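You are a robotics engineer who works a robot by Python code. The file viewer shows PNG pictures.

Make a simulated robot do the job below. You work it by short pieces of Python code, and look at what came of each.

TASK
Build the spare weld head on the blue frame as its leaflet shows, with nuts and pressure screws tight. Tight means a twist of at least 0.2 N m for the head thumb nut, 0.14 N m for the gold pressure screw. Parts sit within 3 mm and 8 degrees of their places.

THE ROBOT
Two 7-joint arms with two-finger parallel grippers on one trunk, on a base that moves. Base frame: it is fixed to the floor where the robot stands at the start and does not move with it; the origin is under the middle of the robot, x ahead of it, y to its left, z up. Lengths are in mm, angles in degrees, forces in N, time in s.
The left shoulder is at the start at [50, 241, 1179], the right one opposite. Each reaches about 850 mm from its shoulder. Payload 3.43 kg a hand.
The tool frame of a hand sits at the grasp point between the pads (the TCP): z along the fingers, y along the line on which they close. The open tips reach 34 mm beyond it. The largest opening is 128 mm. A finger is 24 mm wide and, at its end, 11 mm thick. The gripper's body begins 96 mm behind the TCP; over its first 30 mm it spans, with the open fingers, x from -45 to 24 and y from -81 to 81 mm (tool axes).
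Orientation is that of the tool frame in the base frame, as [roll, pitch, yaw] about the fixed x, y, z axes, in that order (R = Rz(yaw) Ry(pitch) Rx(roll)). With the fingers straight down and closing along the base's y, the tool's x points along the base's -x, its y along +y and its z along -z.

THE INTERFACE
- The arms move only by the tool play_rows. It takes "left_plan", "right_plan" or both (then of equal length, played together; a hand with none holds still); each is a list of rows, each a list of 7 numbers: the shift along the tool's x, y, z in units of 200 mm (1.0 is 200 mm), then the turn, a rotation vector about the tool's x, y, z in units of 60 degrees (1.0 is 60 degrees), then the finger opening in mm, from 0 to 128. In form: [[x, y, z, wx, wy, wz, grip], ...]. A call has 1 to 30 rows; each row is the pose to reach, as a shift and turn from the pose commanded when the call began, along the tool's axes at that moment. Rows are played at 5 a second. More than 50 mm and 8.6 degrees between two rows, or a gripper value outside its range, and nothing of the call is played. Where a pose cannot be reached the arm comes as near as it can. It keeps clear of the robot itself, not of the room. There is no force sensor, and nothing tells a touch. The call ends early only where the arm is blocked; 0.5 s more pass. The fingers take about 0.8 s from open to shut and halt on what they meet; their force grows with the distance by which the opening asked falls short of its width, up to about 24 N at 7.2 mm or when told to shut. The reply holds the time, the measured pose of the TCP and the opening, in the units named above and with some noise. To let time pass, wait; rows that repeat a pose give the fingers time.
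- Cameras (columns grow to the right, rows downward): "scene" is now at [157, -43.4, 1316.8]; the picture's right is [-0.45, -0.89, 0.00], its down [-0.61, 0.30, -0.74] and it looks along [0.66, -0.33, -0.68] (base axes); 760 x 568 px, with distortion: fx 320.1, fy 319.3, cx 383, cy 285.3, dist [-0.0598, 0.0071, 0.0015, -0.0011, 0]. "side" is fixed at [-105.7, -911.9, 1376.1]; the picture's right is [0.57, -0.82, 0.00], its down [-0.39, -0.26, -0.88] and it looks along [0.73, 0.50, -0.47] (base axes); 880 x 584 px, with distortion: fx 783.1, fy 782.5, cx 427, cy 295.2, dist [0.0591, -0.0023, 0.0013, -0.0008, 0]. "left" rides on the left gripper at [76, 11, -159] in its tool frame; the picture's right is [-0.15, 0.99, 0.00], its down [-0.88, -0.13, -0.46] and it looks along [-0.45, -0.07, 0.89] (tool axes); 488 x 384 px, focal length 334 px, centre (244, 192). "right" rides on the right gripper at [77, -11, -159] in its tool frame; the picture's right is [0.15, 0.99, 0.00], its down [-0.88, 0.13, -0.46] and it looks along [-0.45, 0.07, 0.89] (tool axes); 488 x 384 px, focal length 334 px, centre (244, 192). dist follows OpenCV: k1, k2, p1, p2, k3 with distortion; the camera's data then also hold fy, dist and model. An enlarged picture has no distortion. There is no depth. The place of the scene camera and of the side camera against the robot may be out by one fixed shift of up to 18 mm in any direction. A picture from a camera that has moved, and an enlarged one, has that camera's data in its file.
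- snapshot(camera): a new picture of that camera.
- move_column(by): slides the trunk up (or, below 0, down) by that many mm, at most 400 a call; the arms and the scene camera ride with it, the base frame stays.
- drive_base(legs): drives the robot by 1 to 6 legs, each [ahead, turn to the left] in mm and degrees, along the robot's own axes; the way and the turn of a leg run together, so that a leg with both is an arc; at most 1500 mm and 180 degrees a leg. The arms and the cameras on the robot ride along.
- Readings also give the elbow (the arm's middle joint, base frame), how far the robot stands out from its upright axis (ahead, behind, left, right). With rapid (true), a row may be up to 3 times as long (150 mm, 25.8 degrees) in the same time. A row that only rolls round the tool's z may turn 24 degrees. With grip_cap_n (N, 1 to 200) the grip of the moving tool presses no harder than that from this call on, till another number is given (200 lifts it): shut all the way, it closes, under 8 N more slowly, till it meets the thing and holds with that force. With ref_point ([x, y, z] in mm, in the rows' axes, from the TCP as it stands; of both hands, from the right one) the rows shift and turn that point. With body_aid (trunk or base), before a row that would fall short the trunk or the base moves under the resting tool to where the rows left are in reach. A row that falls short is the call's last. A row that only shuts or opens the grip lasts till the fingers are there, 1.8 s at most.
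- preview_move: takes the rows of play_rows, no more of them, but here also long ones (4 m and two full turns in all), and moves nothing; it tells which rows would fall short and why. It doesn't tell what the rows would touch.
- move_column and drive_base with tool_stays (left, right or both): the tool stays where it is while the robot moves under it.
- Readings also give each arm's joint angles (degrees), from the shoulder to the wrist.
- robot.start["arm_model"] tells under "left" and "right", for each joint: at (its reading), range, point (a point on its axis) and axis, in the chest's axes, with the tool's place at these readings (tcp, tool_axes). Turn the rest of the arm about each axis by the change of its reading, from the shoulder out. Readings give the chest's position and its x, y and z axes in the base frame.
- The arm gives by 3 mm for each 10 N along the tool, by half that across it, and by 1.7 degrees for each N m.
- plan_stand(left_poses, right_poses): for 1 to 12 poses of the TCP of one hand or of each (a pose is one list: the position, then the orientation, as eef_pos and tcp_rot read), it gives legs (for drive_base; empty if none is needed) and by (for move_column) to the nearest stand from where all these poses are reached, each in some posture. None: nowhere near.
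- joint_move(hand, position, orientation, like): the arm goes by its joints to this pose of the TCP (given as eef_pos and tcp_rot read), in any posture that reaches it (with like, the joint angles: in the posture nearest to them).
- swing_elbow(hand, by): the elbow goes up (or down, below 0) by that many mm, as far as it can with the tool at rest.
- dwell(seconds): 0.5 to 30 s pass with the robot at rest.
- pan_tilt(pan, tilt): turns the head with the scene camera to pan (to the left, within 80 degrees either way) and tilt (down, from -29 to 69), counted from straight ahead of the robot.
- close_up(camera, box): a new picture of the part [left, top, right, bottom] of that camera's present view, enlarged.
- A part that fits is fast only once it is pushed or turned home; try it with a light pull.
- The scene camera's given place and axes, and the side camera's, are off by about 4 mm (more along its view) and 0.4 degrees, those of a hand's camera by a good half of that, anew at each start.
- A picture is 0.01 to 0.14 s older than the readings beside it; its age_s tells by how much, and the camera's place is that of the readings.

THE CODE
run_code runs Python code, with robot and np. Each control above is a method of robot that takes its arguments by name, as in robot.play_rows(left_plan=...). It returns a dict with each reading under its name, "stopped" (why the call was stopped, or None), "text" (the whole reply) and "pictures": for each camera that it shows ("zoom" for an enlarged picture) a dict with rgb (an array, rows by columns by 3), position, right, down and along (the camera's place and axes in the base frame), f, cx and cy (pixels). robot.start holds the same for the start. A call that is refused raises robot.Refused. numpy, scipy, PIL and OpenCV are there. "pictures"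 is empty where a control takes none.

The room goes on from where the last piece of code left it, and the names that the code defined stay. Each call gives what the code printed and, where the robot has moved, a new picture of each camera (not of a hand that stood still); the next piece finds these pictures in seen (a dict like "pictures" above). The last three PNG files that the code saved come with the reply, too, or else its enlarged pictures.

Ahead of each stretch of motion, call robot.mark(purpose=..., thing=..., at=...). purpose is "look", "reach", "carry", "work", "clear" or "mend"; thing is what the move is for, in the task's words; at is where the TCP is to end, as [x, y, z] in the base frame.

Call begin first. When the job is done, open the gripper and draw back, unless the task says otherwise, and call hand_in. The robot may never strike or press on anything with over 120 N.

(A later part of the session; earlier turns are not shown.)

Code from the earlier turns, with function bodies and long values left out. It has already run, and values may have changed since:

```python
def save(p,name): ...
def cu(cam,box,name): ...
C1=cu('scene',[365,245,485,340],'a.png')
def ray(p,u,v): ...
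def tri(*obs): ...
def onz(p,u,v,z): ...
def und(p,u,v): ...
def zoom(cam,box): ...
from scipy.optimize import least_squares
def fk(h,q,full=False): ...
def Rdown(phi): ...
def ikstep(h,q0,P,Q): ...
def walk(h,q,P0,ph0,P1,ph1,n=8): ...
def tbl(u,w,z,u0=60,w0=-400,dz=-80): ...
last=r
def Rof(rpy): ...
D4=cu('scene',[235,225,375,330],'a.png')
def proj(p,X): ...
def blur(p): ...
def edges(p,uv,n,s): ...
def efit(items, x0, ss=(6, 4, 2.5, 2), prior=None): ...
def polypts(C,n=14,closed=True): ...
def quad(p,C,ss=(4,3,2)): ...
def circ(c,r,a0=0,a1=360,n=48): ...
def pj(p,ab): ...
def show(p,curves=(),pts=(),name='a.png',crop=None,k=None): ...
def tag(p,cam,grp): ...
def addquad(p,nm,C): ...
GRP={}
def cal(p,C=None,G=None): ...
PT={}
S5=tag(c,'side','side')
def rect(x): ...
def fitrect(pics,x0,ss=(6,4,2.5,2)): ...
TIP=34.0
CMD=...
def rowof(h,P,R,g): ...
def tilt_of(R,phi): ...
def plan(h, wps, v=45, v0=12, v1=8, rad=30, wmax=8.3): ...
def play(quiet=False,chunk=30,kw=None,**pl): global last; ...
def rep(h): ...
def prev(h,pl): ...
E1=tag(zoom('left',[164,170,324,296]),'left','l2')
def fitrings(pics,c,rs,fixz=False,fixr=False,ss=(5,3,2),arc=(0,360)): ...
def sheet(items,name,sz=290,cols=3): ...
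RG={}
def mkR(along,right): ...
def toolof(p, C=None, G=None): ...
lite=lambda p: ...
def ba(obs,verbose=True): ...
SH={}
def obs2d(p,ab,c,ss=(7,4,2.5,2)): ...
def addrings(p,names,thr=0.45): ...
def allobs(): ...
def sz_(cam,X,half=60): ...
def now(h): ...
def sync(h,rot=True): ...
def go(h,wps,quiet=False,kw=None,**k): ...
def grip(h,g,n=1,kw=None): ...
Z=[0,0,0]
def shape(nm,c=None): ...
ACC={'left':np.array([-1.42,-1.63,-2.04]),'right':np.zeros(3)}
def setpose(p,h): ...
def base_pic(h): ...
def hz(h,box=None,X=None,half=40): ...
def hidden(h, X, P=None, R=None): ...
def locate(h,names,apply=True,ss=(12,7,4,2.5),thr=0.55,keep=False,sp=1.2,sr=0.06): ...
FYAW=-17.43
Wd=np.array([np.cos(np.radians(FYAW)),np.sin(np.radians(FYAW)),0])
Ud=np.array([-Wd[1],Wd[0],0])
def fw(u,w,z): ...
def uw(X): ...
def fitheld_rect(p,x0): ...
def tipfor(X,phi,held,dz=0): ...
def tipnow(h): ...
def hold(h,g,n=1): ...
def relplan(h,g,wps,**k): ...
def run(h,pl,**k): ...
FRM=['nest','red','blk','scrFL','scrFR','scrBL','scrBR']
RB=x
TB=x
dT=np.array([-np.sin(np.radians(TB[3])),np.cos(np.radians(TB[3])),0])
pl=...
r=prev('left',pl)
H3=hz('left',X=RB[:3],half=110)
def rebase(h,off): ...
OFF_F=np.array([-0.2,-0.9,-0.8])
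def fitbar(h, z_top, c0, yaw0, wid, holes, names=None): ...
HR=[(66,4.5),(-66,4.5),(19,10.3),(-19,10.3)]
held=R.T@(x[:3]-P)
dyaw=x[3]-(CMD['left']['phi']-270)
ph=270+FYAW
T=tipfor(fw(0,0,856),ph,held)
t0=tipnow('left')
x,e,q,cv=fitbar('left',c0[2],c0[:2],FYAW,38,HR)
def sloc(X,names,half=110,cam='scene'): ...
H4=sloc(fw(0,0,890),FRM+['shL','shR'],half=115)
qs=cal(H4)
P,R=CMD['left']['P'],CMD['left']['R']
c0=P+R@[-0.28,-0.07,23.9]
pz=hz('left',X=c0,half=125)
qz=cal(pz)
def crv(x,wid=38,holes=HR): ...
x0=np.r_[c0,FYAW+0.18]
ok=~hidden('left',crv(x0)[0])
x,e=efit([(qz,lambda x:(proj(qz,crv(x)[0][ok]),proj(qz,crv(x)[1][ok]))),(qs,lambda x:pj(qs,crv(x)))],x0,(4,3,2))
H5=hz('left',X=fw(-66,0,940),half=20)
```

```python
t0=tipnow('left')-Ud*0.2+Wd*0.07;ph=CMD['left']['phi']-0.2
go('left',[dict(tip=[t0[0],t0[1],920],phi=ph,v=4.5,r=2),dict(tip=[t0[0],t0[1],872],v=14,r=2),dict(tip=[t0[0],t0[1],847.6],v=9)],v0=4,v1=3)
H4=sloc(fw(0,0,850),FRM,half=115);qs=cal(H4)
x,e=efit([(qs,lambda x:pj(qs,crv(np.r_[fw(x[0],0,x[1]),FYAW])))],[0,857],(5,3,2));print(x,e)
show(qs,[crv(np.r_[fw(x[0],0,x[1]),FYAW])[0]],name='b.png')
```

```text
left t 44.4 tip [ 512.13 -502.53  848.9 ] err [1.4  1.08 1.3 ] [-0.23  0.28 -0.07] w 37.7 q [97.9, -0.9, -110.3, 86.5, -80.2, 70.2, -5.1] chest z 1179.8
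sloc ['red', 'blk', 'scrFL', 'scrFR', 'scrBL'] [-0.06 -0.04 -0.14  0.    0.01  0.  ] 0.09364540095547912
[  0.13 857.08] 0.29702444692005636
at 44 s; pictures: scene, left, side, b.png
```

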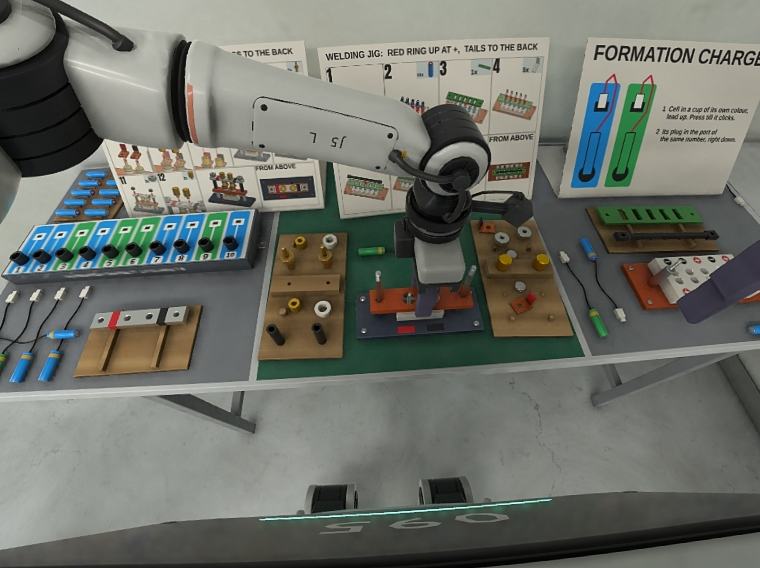

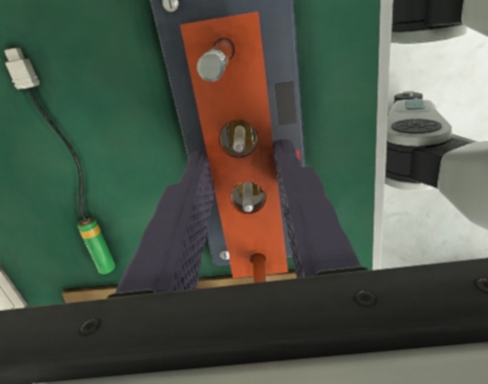

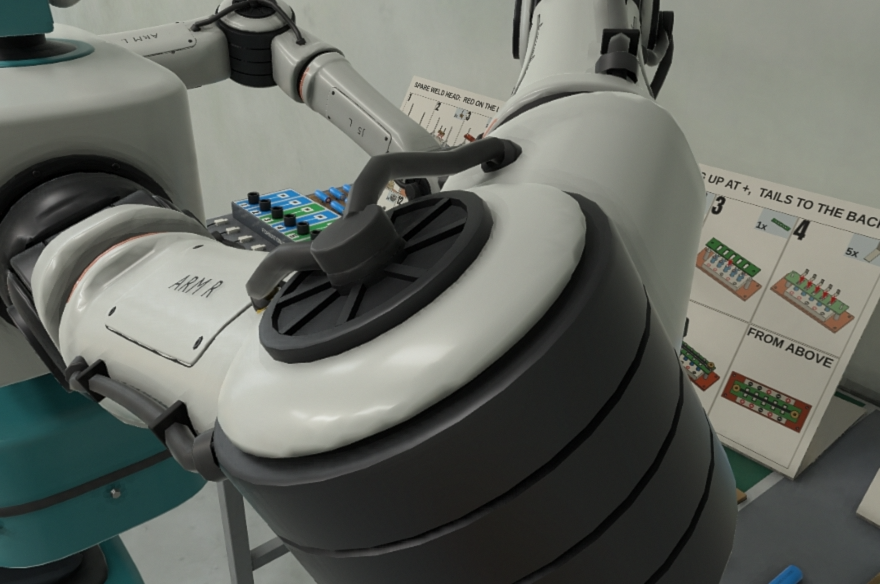

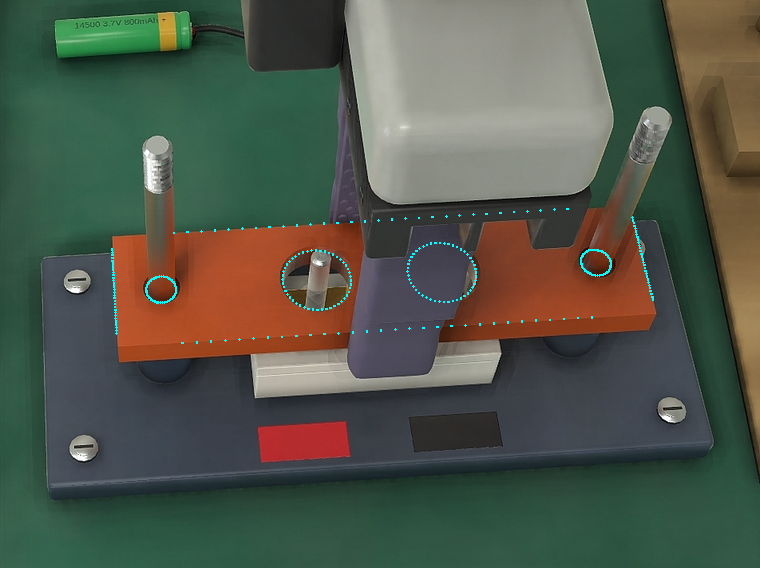

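```python
OFF_T=np.array([-0.4,-0.5,-0.9])
def transit(h,T,phi,g=None,zs=965,up=None,upv=25,r0=35,r1=35,vend=None,**k):
    t0=tipnow(h);w=[]
    if up: w.append(dict(d=[0,0,up],v=upv,r=6))
    w.append(dict(tip=[t0[0],t0[1],max(zs,t0[2]+(up or 0)+1)],r=r0))
    d=dict(tip=[T[0],T[1],max(zs,T[2]+1)],phi=phi,tilt=Z,r=r1)
    if g is not None: d['g']=g
    w+=[d,dict(tip=T)]
    return go(h,w,**k)
robot.mark(purpose='clear',thing='red bar',at=[511,-503,882]);grip('left',48)
robot.mark(purpose='reach',thing='white bush',at=[570,-353,848])
rebase('left',OFF_T);B=PT['buN']
transit('left',np.r_[B[:2],815],270+FYAW,g=37,zs=962,r1=50)
locate('left',['buN','slN','spA','spB','slF','buF','scrBL','scrFL'],thr=0.5)
H3=hz('left',X=B,half=45);show(cal(H3),[shape('buN')[0],shape('slN')[0]],name='a.png')
# sizes of the plunger, from the stored side picture
def zat(p,xy,v):
    from scipy.optimize import brentq
    return brentq(lambda z:proj(p,np.r_[xy[:2],z])[1]-v,700,1100)
q=cal(S5);sc_=np.linalg.norm(PT['plB']-q['position'])/q['f']
print('mm/px',sc_,'lower dia',(638-571)*sc_,'collar',(663-545)*sc_,'stem',(624-585)*sc_,'collar top',zat(q,PT['plB'],303),'bottom',zat(q,PT['plB'],448))
show(q,[circ(np.r_[PT['plB'][:2],z],r)[0] for z,r in [(863,3.5),(837,11),(827,11),(802.6,6.3)]]+[circ(np.r_[PT['buF'][:2],z],r)[0] for z,r in [(812.7,13.5),(802.6,10)]]+[circ(np.r_[PT['slF'][:2],802.6],9.5)[0]],name='b.png',crop=(520,150,880,480))
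```

```text
left t 45.2 tip [ 511.93 -504.33  847.8 ] err [ 1.2  -0.72  0.2 ] [-0.23  0.28 -0.07] w 47.7 q [97.8, -0.9, -110.3, 86.4, -80.3, 70.1, -5.1] chest z 1179.7
left t 48.0 tip [ 570.17 -352.25  814.6 ] err [ 0.09  0.94 -0.4 ] [-0.09 -0.29  0.23] w 37.4 q [96.8, 26.2, -115.7, 105.4, -90.1, 66.7, -11.1] chest z 1179.2
locate left buN:0.48 slN:0.98 spB:0.81 slF:0.99 buF:0.82 scrBL:1.00 scrFL:0.92 | res [0.14 0.38 0.16 0.09 0.13 0.12] | tip [ 570.92 -352.69  814.49] dP [ 0.94  0.45 -0.51] dR [-0.01 -0.12  0.13] sd [0.18 0.2  0.17] vs pure [ 0.54 -0.05 -1.41]
mm/px 0.19886511160730877 lower dia 13.323962477689687 collar 23.466083169662436 stem 7.755739352685042 collar top 838.9088738856572 bottom 804.6828261184481
at 48 s; pictures: scene, left, side, a.png, b.png
```

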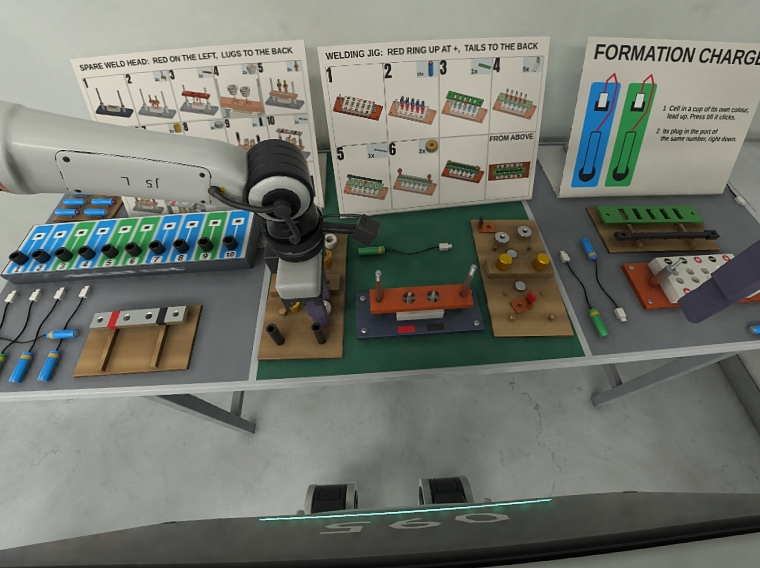

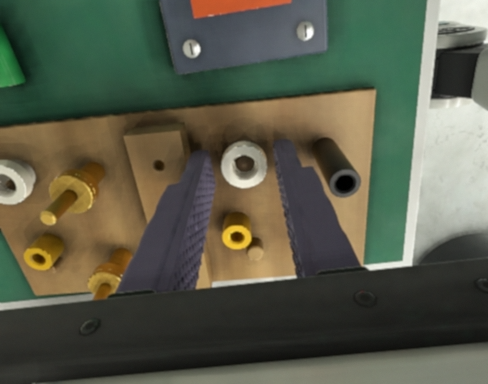

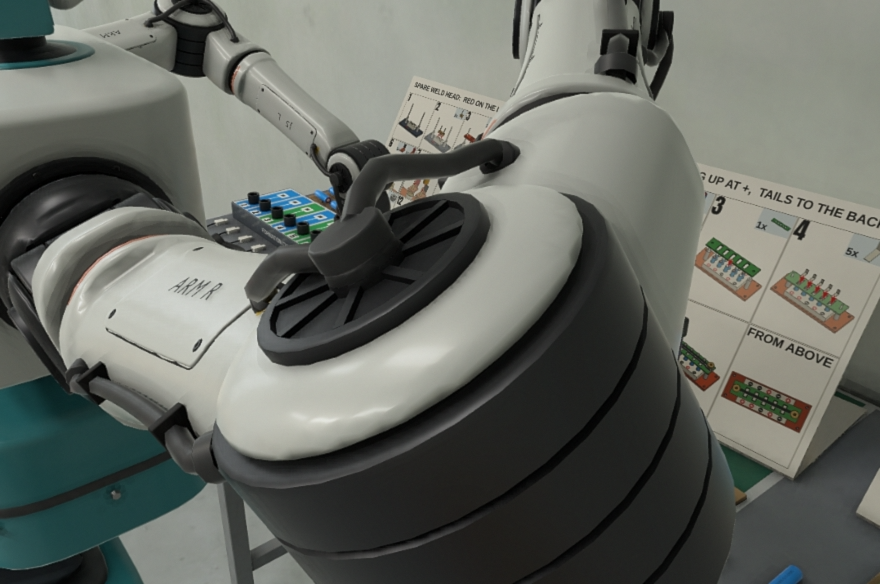

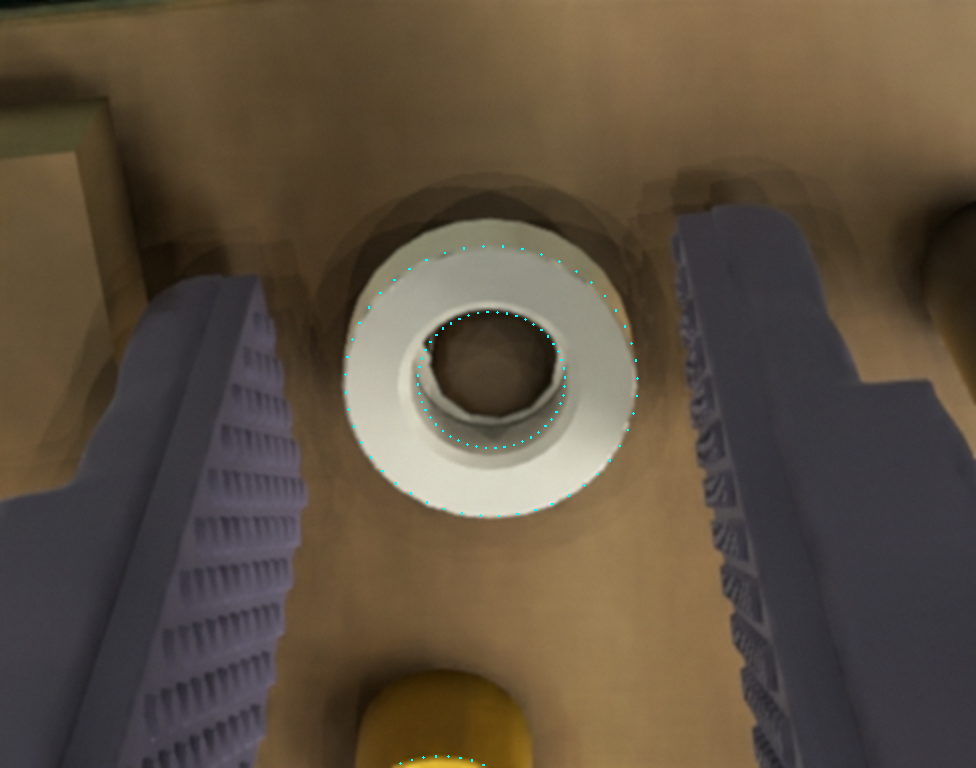

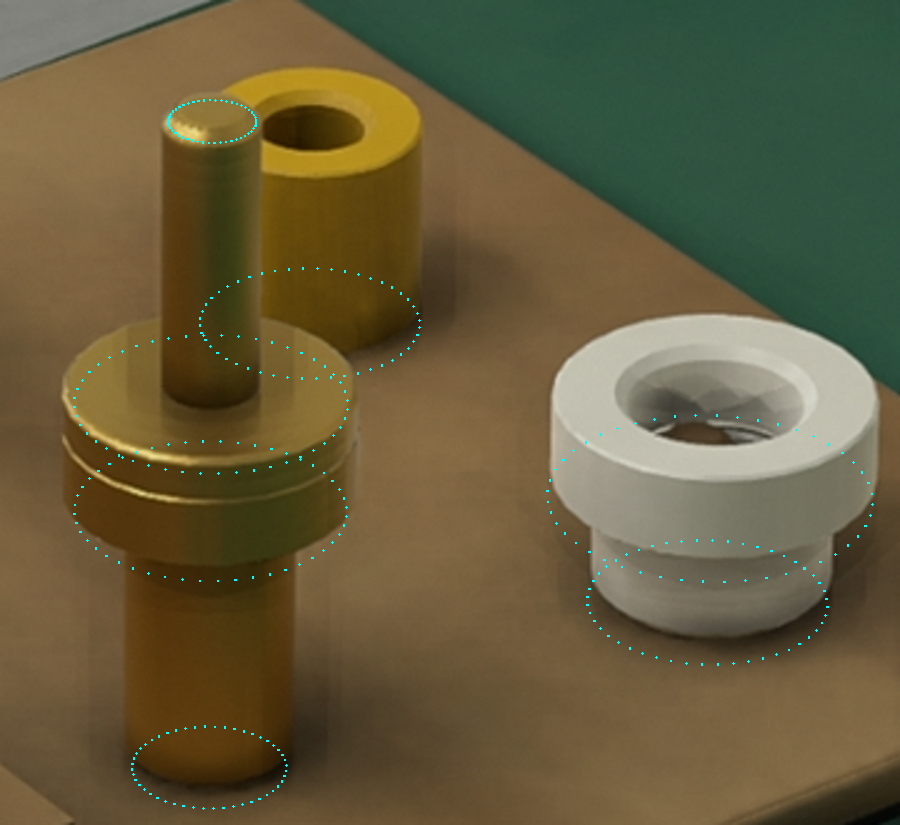

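```python
for n_ in ('buN','buF'): SH[n_]=[(13.45,-0.2),(8.2,0)]
def fitheld_ring(h,c0,rings,half=30,ss=(8,5,3,2)):
    p=hz(h,X=c0,half=half);q=cal(p)
    def cv(x):
        ab=[circ([x[0],x[1],c0[2]+dz],r,n=72) for r,dz in rings];return np.concatenate([a for a,b in ab]),np.concatenate([b for a,b in ab])
    ok=~hidden(h,cv(c0)[0])
    if ok.mean()<0.25: ok[:]=True
    x,e=efit([(q,lambda x:(proj(q,cv(x)[0][ok]),proj(q,cv(x)[1][ok])))],c0[:2],ss)
    P,R=toolof(p);c=np.r_[x,c0[2]];held=R.T@(c-P);print('held',held,'e',round(e,2),'at',c)
    return held,q,cv(x)[0][ok]
go('left',[dict(tip=[B[0],B[1],816],g=33)],quiet=True);grip('left',18)
locate('left',['slN','spB','slF','buF','scrBL','scrFL'],apply=False)
held,q,cv=fitheld_ring('left',B,SH['buN']);assert 24<last['left_gripper_width']<28
robot.mark(purpose='carry',thing='white bush',at=[506,-521,891])
rebase('left',OFF_F);ph=270+FYAW;TG=fw(-19,0,864.2);T=tipfor(TG,ph,held)
transit('left',np.r_[T[:2],T[2]+24],ph,zs=962,up=25,upv=16)
for nm,u,r_ in [('bigL',19,10.3),('bigR',-19,10.3)]: PT[nm]=fw(u,0,855.2);SH[nm]=[(r_,0)]
locate('left',['red','blk','scrFL','scrFR','scrBL','scrBR'])
P,R=CMD['left']['P'],CMD['left']['R'];held2,q,cv=fitheld_ring('left',P+R@held,SH['buN'],half=50)
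H4=sloc(fw(0,0,860),FRM,half=115);qs=cal(H4)
x,e=efit([(qs,lambda x:pj(qs,crv(np.r_[fw(x[0],x[1],856.2),FYAW+x[2]])))],[0,0,0],(4,3,2));print('bar',x,e);BARX=x
print('bush at',uw(P+R@held2))
show(q,[cv,shape('bigR')[0],crv(np.r_[fw(x[0],x[1],856.2),FYAW+x[2]])[0]],name='a.png');show(qs,[cv,crv(np.r_[fw(x[0],x[1],856.2),FYAW+x[2]])[0]],name='b.png',crop=(200,120,600,420))
```

```text
left t 49.8 tip [ 570.77 -353.85  818.4 ] err [ 0.69 -0.66  2.4 ] [-0.09 -0.29  0.23] w 25.3 q [97.1, 26.1, -115.5, 105.6, -89.9, 66.9, -10.9] chest z 1179.2
locate left slN:0.97 spB:0.82 slF:0.97 buF:0.88 scrBL:1.00 scrFL:0.90 | res [0.09 0.32 0.26 0.11 0.08 0.14] | tip [ 570.14 -353.5   816.87] dP [ 0.17 -0.37  0.87] dR [ 0.02 -0.12  0.13] sd [0.18 0.2  0.17] vs pure [ 0.71 -0.42 -0.53]
held [-0.78 -0.08 28.21] e 0.72 at [ 570.44 -352.78  822.67]
left t 52.4 tip [ 504.45 -523.58  882.5 ] err [-0.74 -2.18  0.09] [-0.13  0.25  0.13] w 25.4 q [100.6, -3.6, -107.0, 83.6, -77.0, 73.9, -5.2] chest z 1180.2
locate left blk:1.00 scrFR:1.00 scrBL:0.96 scrBR:1.00 | res [0.18 0.02 0.41 0.08] | tip [ 504.99 -522.42  881.35] dP [-0.35 -1.09 -1.05] dR [-0.02 -0.01  0.11] sd [0.27 0.26 0.25] vs pure [-0.55 -1.99 -1.85]
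held [-0.78 -0.13 28.21] e 0.49 at [ 505.35 -521.71  887.15]
sloc ['red', 'blk', 'scrFL', 'scrFR', 'scrBL'] [-0.05 -0.04 -0.13 -0.    0.01  0.  ] 0.10568387237800184
bar [-0.01  0.62 -0.05] 0.32220237646836547
bush at [-20.15   0.05 887.15]
at 52 s; pictures: scene, left, side, a.png, b.png
```

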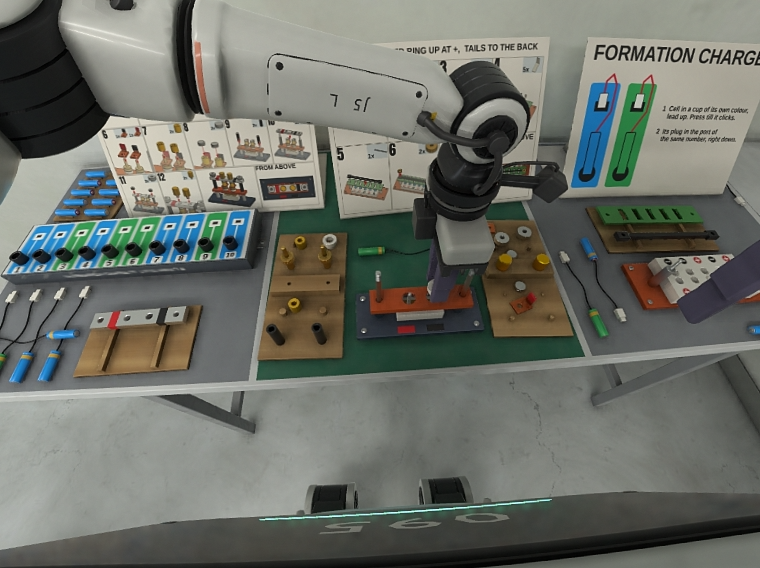

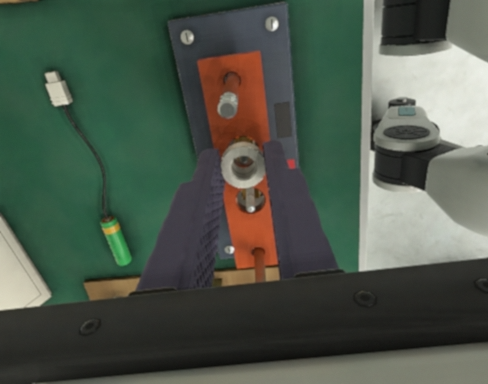

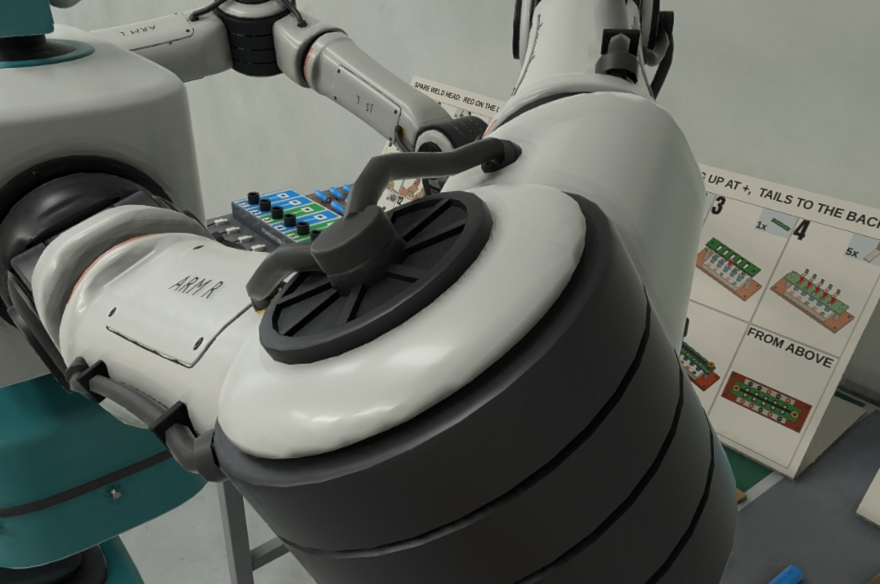

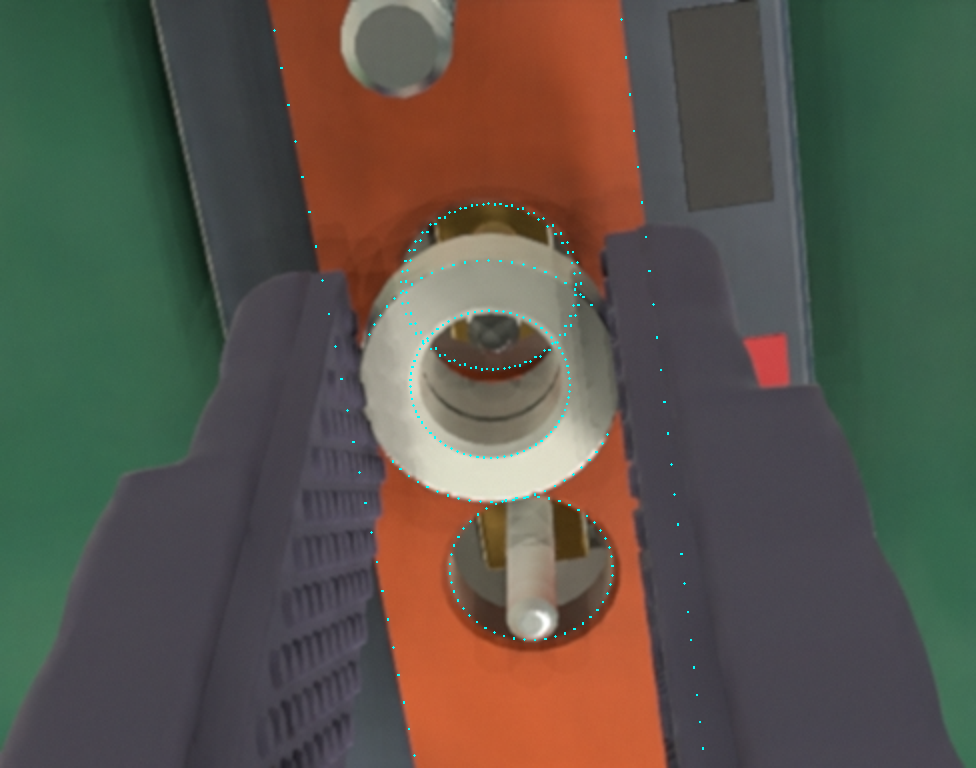

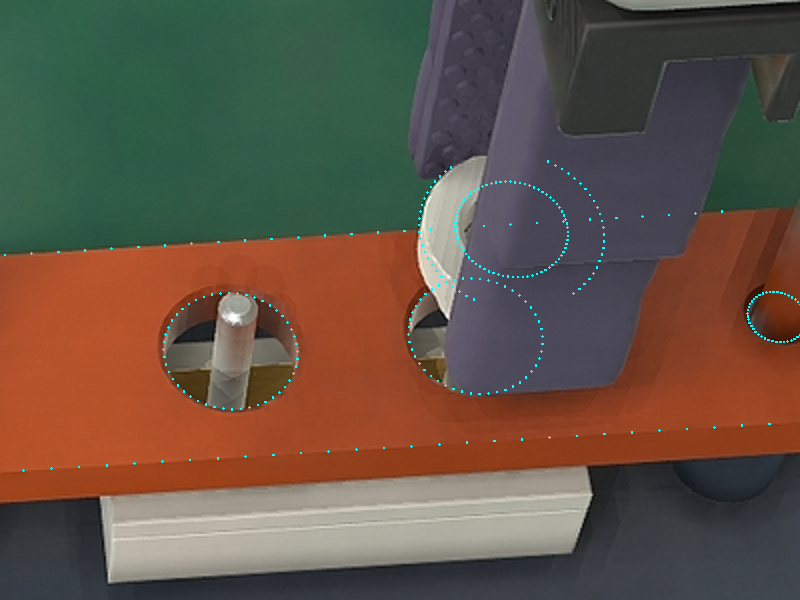

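```python
pz=hz('left',X=fw(-10,0,857),half=110);qz=cal(pz)
mk=lambda x:np.r_[fw(x[0],x[1],x[2]),FYAW+x[3]]
a0=crv(mk([0,0,857,0]))[0];ok=~hidden('left',a0)&(np.linalg.norm(a0-fw(-19,0,857),axis=1)>13)&(np.linalg.norm(a0-fw(66,0,857),axis=1)>8)
x,e=efit([(qs,lambda x:pj(qs,crv(mk(x)))),(qz,lambda x:(proj(qz,crv(mk(x))[0][ok]),proj(qz,crv(mk(x))[1][ok])))],[0,0.2,857,0],(4,3,2));print('bar',x,e);BARX=x
ZB=856.8
TG=fw(-19+BARX[0],BARX[1],ZB+8);T=tipfor(TG,ph,held2);print(T,tipnow('left'))
go('left',[dict(tip=T+[0,0,14],v=7,r=3),dict(tip=T+[0,0,0.2],v=4)],v0=6,v1=3)
locate('left',['red','blk','scrFL','scrFR','scrBL','scrBR'],apply=False)
P,R=toolof(base_pic('left'));h3,q,cv=fitheld_ring('left',P+R@held2,SH['buN'],half=50);print(uw(P+R@h3))
show(q,[cv,crv(mk(BARX))[0]],name='a.png')
```

```text
bar [ -0.03   0.61 856.32   0.05] 0.3210861791069404
[ 505.86 -521.51  859.01] [ 504.99 -522.41  881.35]
left t 53.6 tip [ 507.45 -519.58  861.1 ] err [1.74 2.01 1.89] [-0.13  0.25  0.13] w 25.4 q [98.5, -3.8, -108.7, 83.3, -78.7, 72.0, -5.1] chest z 1180.2
locate left blk:1.00 scrFR:1.00 scrBL:0.83 scrBR:1.00 | res [0.15 0.04 0.32 0.08] | tip [ 506.33 -520.61  859.77] dP [0.46 0.89 0.57] dR [ 0.01 -0.02  0.1 ] sd [0.25 0.24 0.24] vs pure [-0.09 -1.1  -1.28]
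held [-0.72 -0.15 28.21] e 0.59 at [ 506.68 -519.97  865.57]
[-18.09   0.8  865.57]
at 54 s; pictures: scene, left, side, a.png
```

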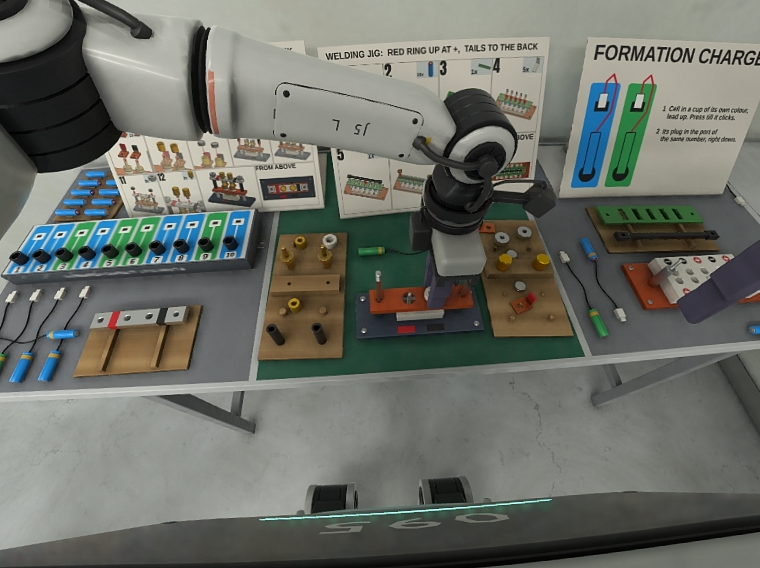

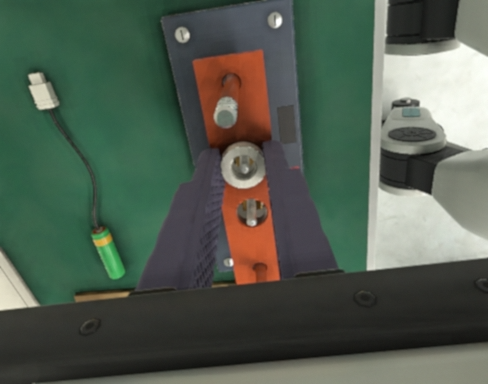

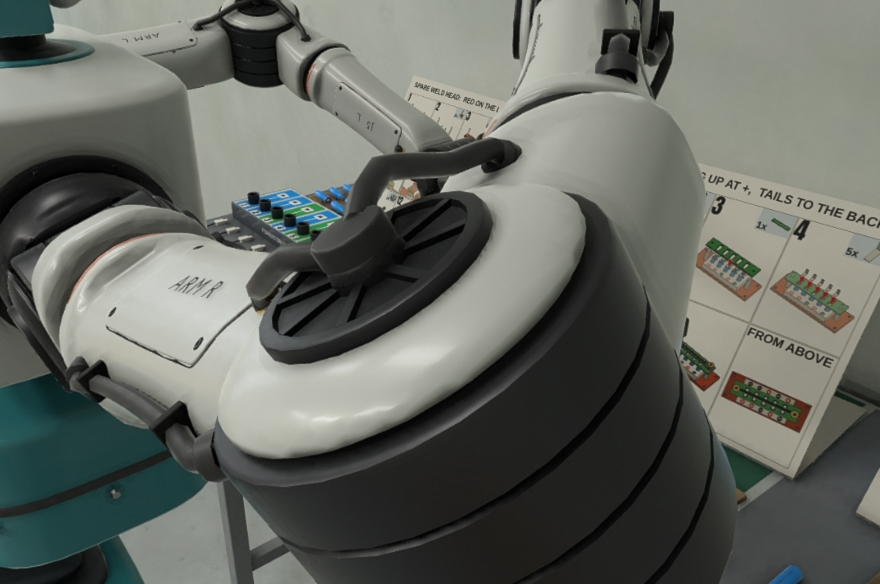

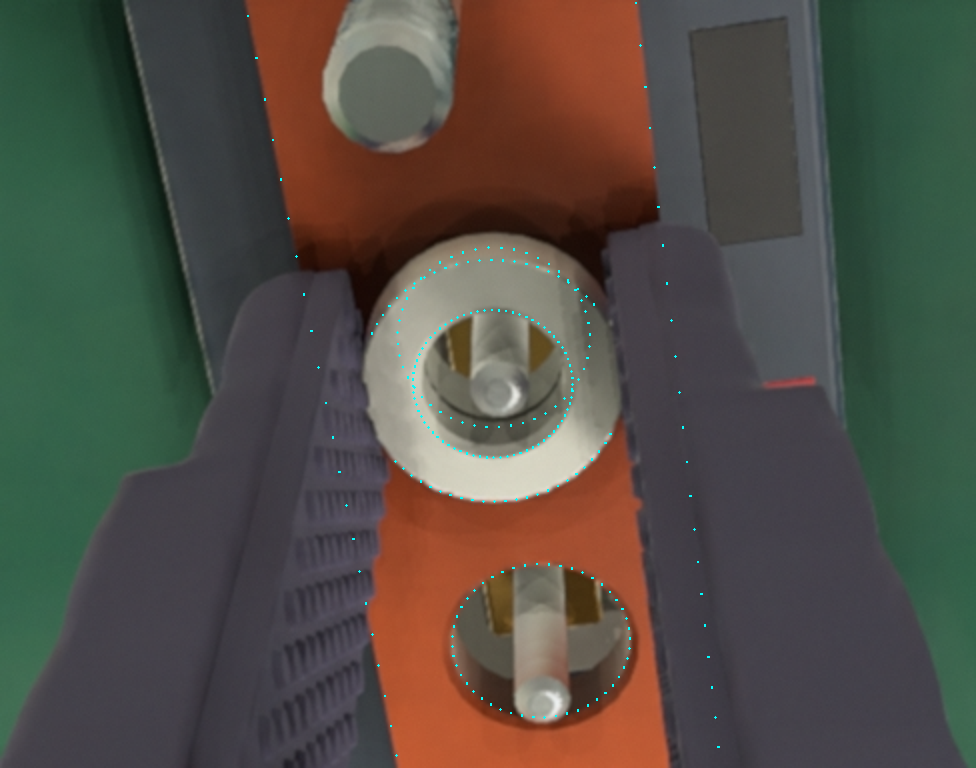

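```python
OFF_F=np.array([-0.1,-1.05,-1.0]);OFF_T=np.array([0.2,-0.4,-0.9])
def transit(h,T,phi,g=None,zs=965,up=None,upv=25,r0=35,r1=35,slow=14,vs=6,**k):
    t0=tipnow(h);w=[];T=np.array(T,float)
    if up: w.append(dict(d=[0,0,up],v=upv,r=6))
    w.append(dict(tip=[t0[0],t0[1],max(zs,t0[2]+(up or 0)+1)],r=r0))
    d=dict(tip=[T[0],T[1],max(zs,T[2]+slow+1)],phi=phi,tilt=Z,r=r1)
    if g is not None: d['g']=g
    w+=[d,dict(tip=T+[0,0,slow],v=30,r=4),dict(tip=T,v=vs)]
    return go(h,w,v1=4,**k)
robot.mark(purpose='clear',thing='white bush',at=[506,-521,893]);grip('left',37)
robot.mark(purpose='reach',thing='second white bush',at=[707,-405,850])
rebase('left',OFF_T);B=PT['buF']
transit('left',np.r_[B[:2],816],270+FYAW,g=37,zs=962,r1=50)
locate('left',['buF','slN','spA','spB','slF','scrBL','scrFL'],thr=0.5)
H3=hz('left',X=B,half=45);show(cal(H3),[shape('buF')[0],shape('slF')[0]],name='a.png')
H4=sloc(fw(0,0,860),FRM,half=115);qs=cal(H4)
x,e=efit([(qs,lambda x:pj(qs,crv(np.r_[fw(x[0],x[1],856.3),FYAW+x[2]])))],[0,0,0],(4,3,2));print('bar',x,e)
y,e=fitrings([qs],fw(-19,0.6,864.3),[13.45],fixz=True,fixr=True);print('bush',uw(y[:3]),e)
show(qs,[circ(y[:3],13.45)[0],crv(np.r_[fw(x[0],x[1],856.3),FYAW+x[2]])[0]],name='b.png',crop=(200,120,600,420))
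```

```text
left t 54.6 tip [ 507.31 -519.6   861.2 ] err [1.54 2.01 1.99] [-0.16  0.16  0.13] w 37.4 q [98.6, -3.8, -108.7, 83.3, -78.7, 72.0, -5.0] chest z 1180.2
left t 57.9 tip [ 707.71 -406.1   816.4 ] err [ 0.41 -0.57  0.4 ] [-0.16  0.16  0.13] w 37.4 q [91.1, 12.9, -111.1, 63.2, -79.2, 71.9, -40.5] chest z 1177.6
locate left buF:0.67 slN:0.89 slF:1.00 scrBL:0.65 | res [0.05 0.19 0.1  0.05] | tip [ 708.29 -406.11  816.03] dP [ 0.88 -0.68  0.03] dR [-0.   -0.05  0.08] sd [0.23 0.19 0.17] vs pure [ 1.08 -1.08 -0.87]
sloc ['red', 'blk', 'scrFL', 'scrFR', 'scrBL'] [-0.03 -0.01 -0.12  0.    0.    0.  ] 0.08332794319523648
bar [ 0.16  0.57 -0.  ] 0.33742869064718195
bush [-18.39   0.33 864.3 ] 0.1344762525218603
at 58 s; pictures: scene, left, side, a.png, b.png
```

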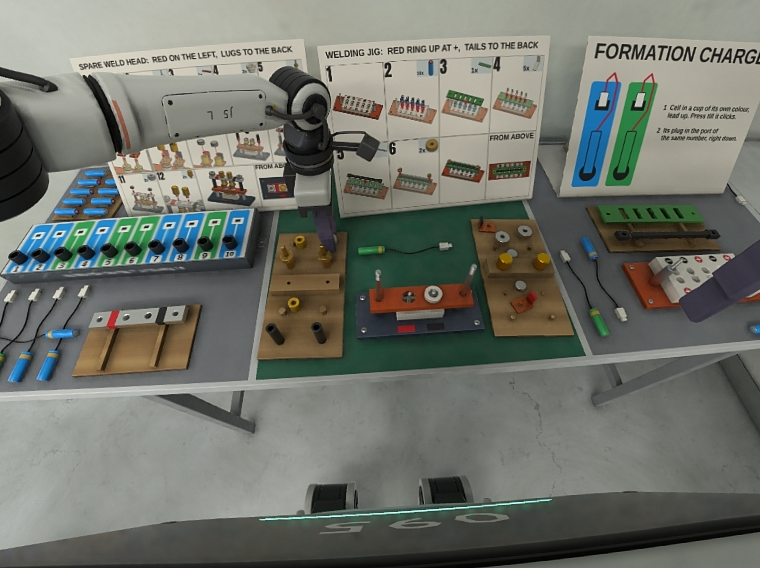

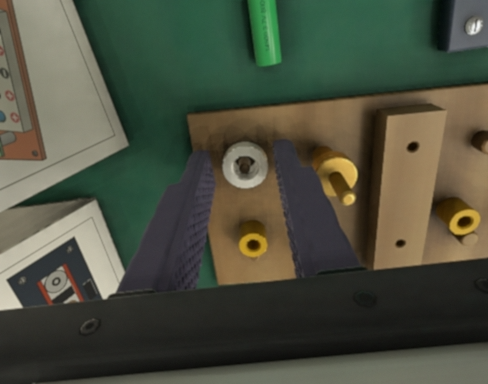

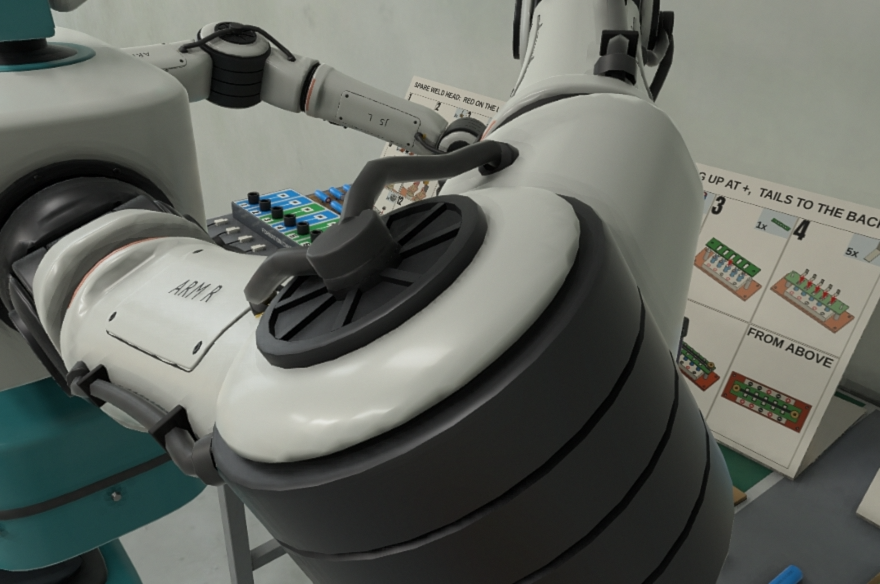

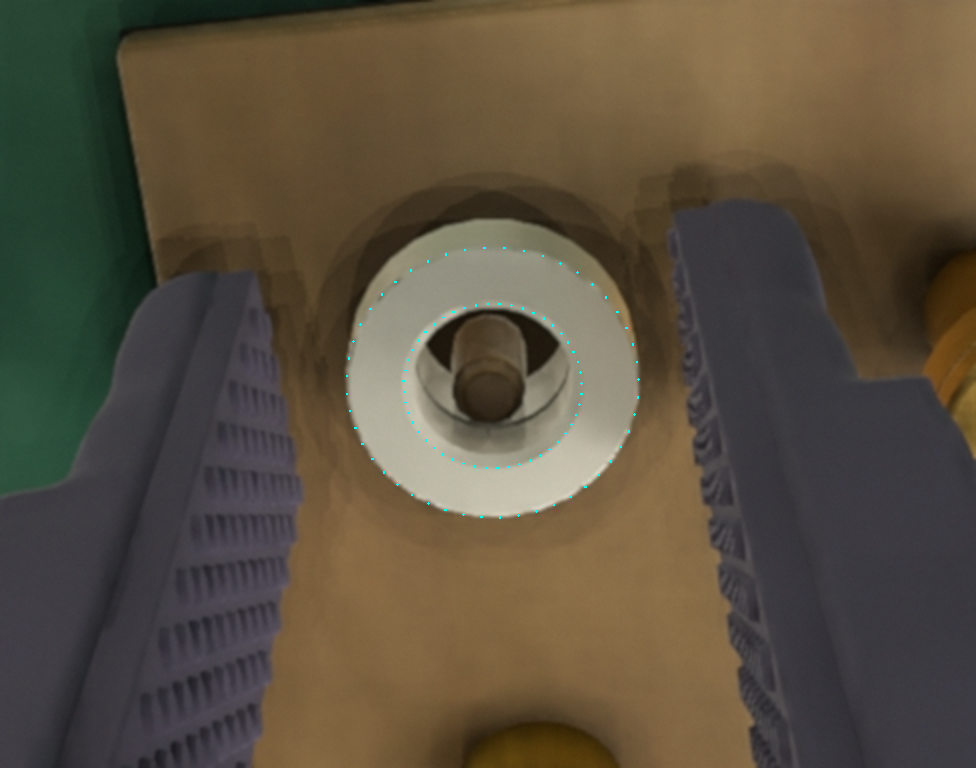

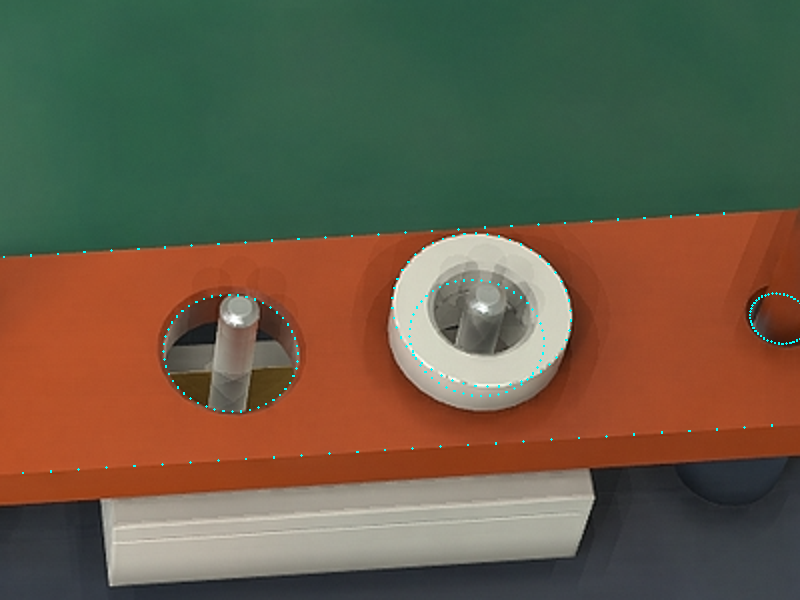

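```python
def close_at(h,T,g,n=3):
    # small centring shift while the fingers close
    c=CMD[h];P=np.array(T)-c['R'][:,2]*TIP
    return run(h,[(P,c['R'],c['phi'],c['g'])]+[(P,c['R'],c['phi'],g)])
def blend(h,off,k=0.5): rebase(h,np.array(off)*k+ACC[h]*(1-k))
grip('left',18)
locate('left',['slN','slF','scrBL'],apply=False)
held,q,cv=fitheld_ring('left',B,SH['buF']);assert 24<last['left_gripper_width']<28
robot.mark(purpose='carry',thing='second white bush',at=[517,-484,892])
rebase('left',OFF_F);ZB=856.4;ph=270+FYAW;TG=fw(19.15,0.55,ZB+8);T=tipfor(TG,ph,held)
transit('left',T+[0,0,14],ph,zs=962,up=25,upv=16)
locate('left',['red','blk','scrFL','scrFR','scrBL','scrBR'])
P,R=CMD['left']['P'],CMD['left']['R'];held2,q,cv=fitheld_ring('left',P+R@held,SH['buN'],half=50)
print('bush at',uw(P+R@held2))
show(q,[cv,crv(np.r_[fw(.16,.57,856.3),FYAW])[0]],name='a.png')
```

```text
left t 58.8 tip [ 707.81 -406.    816.3 ] err [-0.37  0.21  0.27] [-0.16  0.16  0.13] w 26.0 q [91.1, 12.9, -111.1, 63.3, -79.2, 71.9, -40.5] chest z 1177.6
locate left slN:0.91 slF:1.00 scrBL:0.69 | res [0.19 0.11 0.06] | tip [ 708.32 -406.    815.74] dP [ 0.03  0.11 -0.29] dR [ 0.01 -0.04  0.08] sd [0.25 0.21 0.19] vs pure [ 1.11 -0.97 -1.16]
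held [-0.53  0.01 26.96] e 1.0 at [ 708.46 -405.49  822.78]
left t 61.8 tip [ 517.11 -484.4   871.9 ] err [-0.25  0.57  0.54] [-0.16  0.16  0.13] w 26.0 q [100.7, 3.2, -108.5, 91.0, -79.1, 72.1, -4.6] chest z 1178.4
locate left red:1.00 blk:1.00 | res [0.17 0.15] | tip [ 517.16 -484.91  871.  ] dP [-0.29 -0.04 -0.36] dR [-0.    0.    0.03] sd [0.28 0.31 0.69] vs pure [-0.39 -1.09 -1.36]
held [-0.51 -0.17 26.96] e 0.52 at [ 517.48 -484.48  878.04]
bush at [ 19.     0.47 878.04]
at 62 s; pictures: scene, left, side, a.png
```

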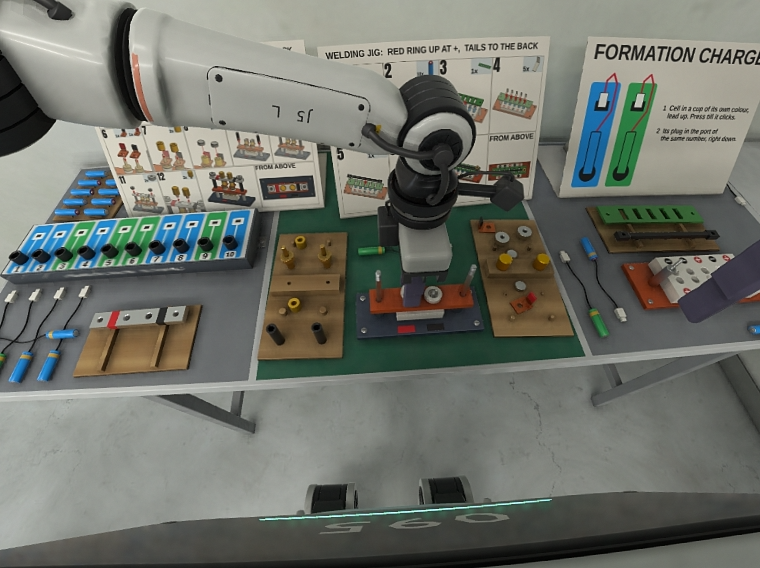

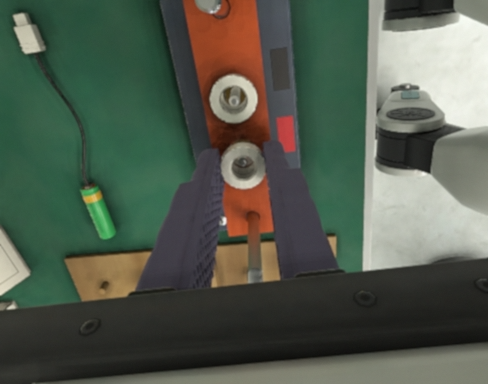

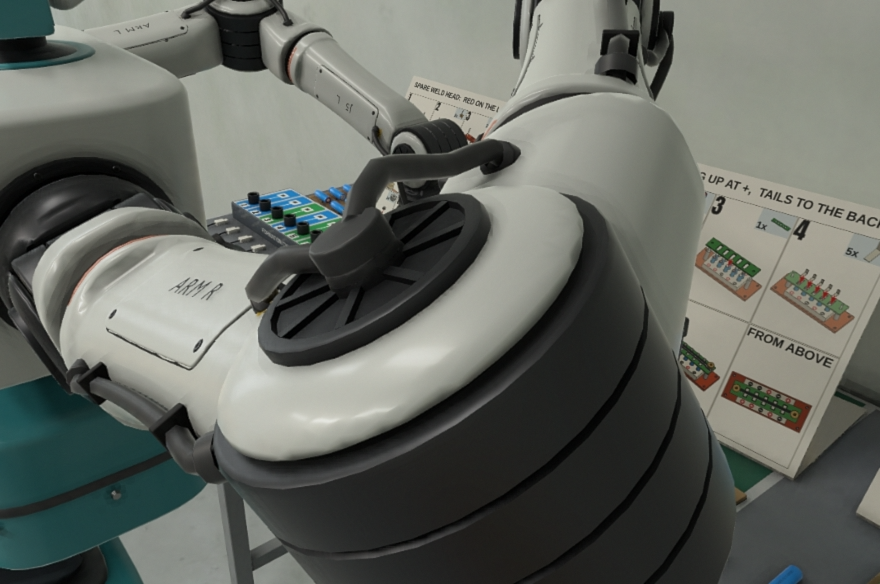

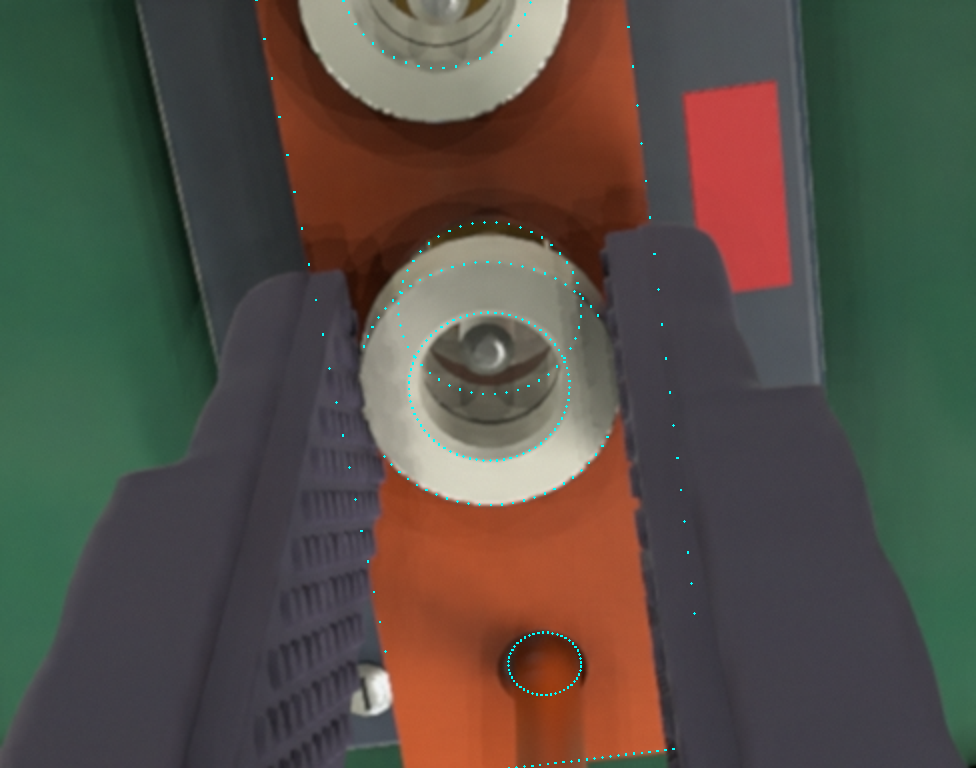

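```python
blend('left',OFF_F);T=tipfor(TG,ph,held2)
go('left',[dict(tip=T+[0,0,0.3],v=4)],v0=4,v1=3)
locate('left',['red','blk','scrFL','scrFR','scrBL','scrBR'],apply=False)
P,R=toolof(base_pic('left'));h3,q,cv=fitheld_ring('left',P+R@held2,SH['buN'],half=50);z=uw(P+R@h3);print(z)
assert z[2]<866.5 and np.linalg.norm(h3-held2)<0.5
robot.mark(purpose='clear',thing='second white bush',at=[517,-485,892]);grip('left',37)
its=[]
for nm,pics in [('plB',[cal(p) for p in (S5,D4,E1,C1)]),('plA',[cal(p) for p in (S5,D4,C1)])]:
    x,e=fitrings(pics,np.r_[PT[nm][:2],838.5],[11.9]);print(nm,x,e,PT[nm]);PT['c'+nm]=np.r_[x[:2],838.5];SH['c'+nm]=[(11.95,0)]
    its+=[(p,x[:3],x[3]*1.7,[circ(x[:3],r)[0] for r in x[3:]]) for p in pics[:3]]
sheet(its,'c.png',sz=230)
robot.mark(purpose='reach',thing='brass plunger',at=[662,-386,864])
OFF_T=np.array([0.7,-0.6,-0.9]);rebase('left',OFF_T);B=PT['cplB']
transit('left',np.r_[B[:2],830],270+FYAW,g=34,zs=962,r1=50)
locate('left',['cplB','cplA','slN','spA','spB','slF','scrBL','scrFL'],thr=0.5)
H3=hz('left',X=B,half=45);show(cal(H3),[shape('cplB')[0],shape('cplA')[0]],[PT['plB']],name='a.png')
H4=sloc(fw(0,0,860),FRM,half=115);qs=cal(H4);H5=sz_('scene',fw(0,0,864),half=30);q5=cal(H5);cvs=[]
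for u in (19,-19):
    y,e=fitrings([q5],fw(u,0.6,864.2),[13.45],fixz=True,fixr=True);print('bush',uw(y[:3]),e);cvs.append(circ(y[:3],13.45)[0]);PT['bu%d'%u]=y[:3]+[0,0,0.2];SH['bu%d'%u]=SH['buN']
    y,e=fitrings([q5],fw(u,0.2,867.9),[1.75],fixz=True,ss=(4,2,1.5));print('pin',uw(y[:3]),y[3],e);cvs.append(circ(y[:3],y[3])[0])
show(q5,cvs,name='b.png',crop=(200,180,560,400))
```

```text
left t 62.9 tip [ 517.51 -484.7   860.  ] err [0.32 0.19 2.34] [-0.16  0.16  0.13] w 26.0 q [99.4, 2.9, -109.5, 90.5, -80.2, 71.1, -4.6] chest z 1178.4
locate left red:0.96 blk:1.00 | res [0.18 0.18] | tip [ 517.87 -484.84  858.19] dP [ 0.59 -0.05  0.53] dR [ 0.   -0.01  0.02] sd [0.27 0.3  0.66] vs pure [ 0.34 -1.12 -0.65]
held [-0.46 -0.14 26.96] e 0.76 at [ 518.14 -484.45  865.23]
[ 19.23   1.09 865.23]
left t 63.7 tip [ 517.41 -484.1   860.4 ] err [0.22 0.79 2.74] [-0.16  0.16  0.13] w 36.5 q [99.4, 2.9, -109.5, 90.7, -80.2, 71.1, -4.5] chest z 1178.4
plB [ 662.33 -385.81  838.25   11.92] 0.21896466164241768 [ 662.22 -385.97  863.78]
plA [ 685.09 -321.63  838.38   11.95] 0.19894434867848285 [ 684.45 -321.99  864.16]
left t 66.7 tip [ 662.29 -387.4   831.3 ] err [-0.13 -1.69  1.3 ] [ 0.16 -0.16  0.03] w 34.8 q [94.4, 19.7, -111.3, 81.0, -82.6, 71.3, -29.7] chest z 1181.1
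locate left cplB:0.60 cplA:0.65 slN:0.86 scrBL:0.79 scrFL:0.96 | res [0.49 0.4  0.19 0.03 0.13] | tip [ 661.99 -386.28  830.96] dP [-0.37 -0.5   0.96] dR [ 0.05 -0.04  0.08] sd [0.23 0.22 0.18] vs pure [ 0.33 -1.1   0.06]
sloc ['red', 'blk', 'scrFL', 'scrFR', 'scrBL'] [-0.05 -0.01 -0.08  0.    0.    0.  ] 0.0768890750078139
bush [ 19.2    0.65 864.2 ] 0.13554295961894422
pin [ 19.18   0.87 867.9 ] 2.497081725256396 0.2732271749928067
bush [-18.51   0.27 864.2 ] 0.1523714195126502
pin [-18.93   0.72 867.9 ] 1.8090895068472468 0.1427461905133895
at 67 s; pictures: scene, left, side, c.png, a.png, b.png
```

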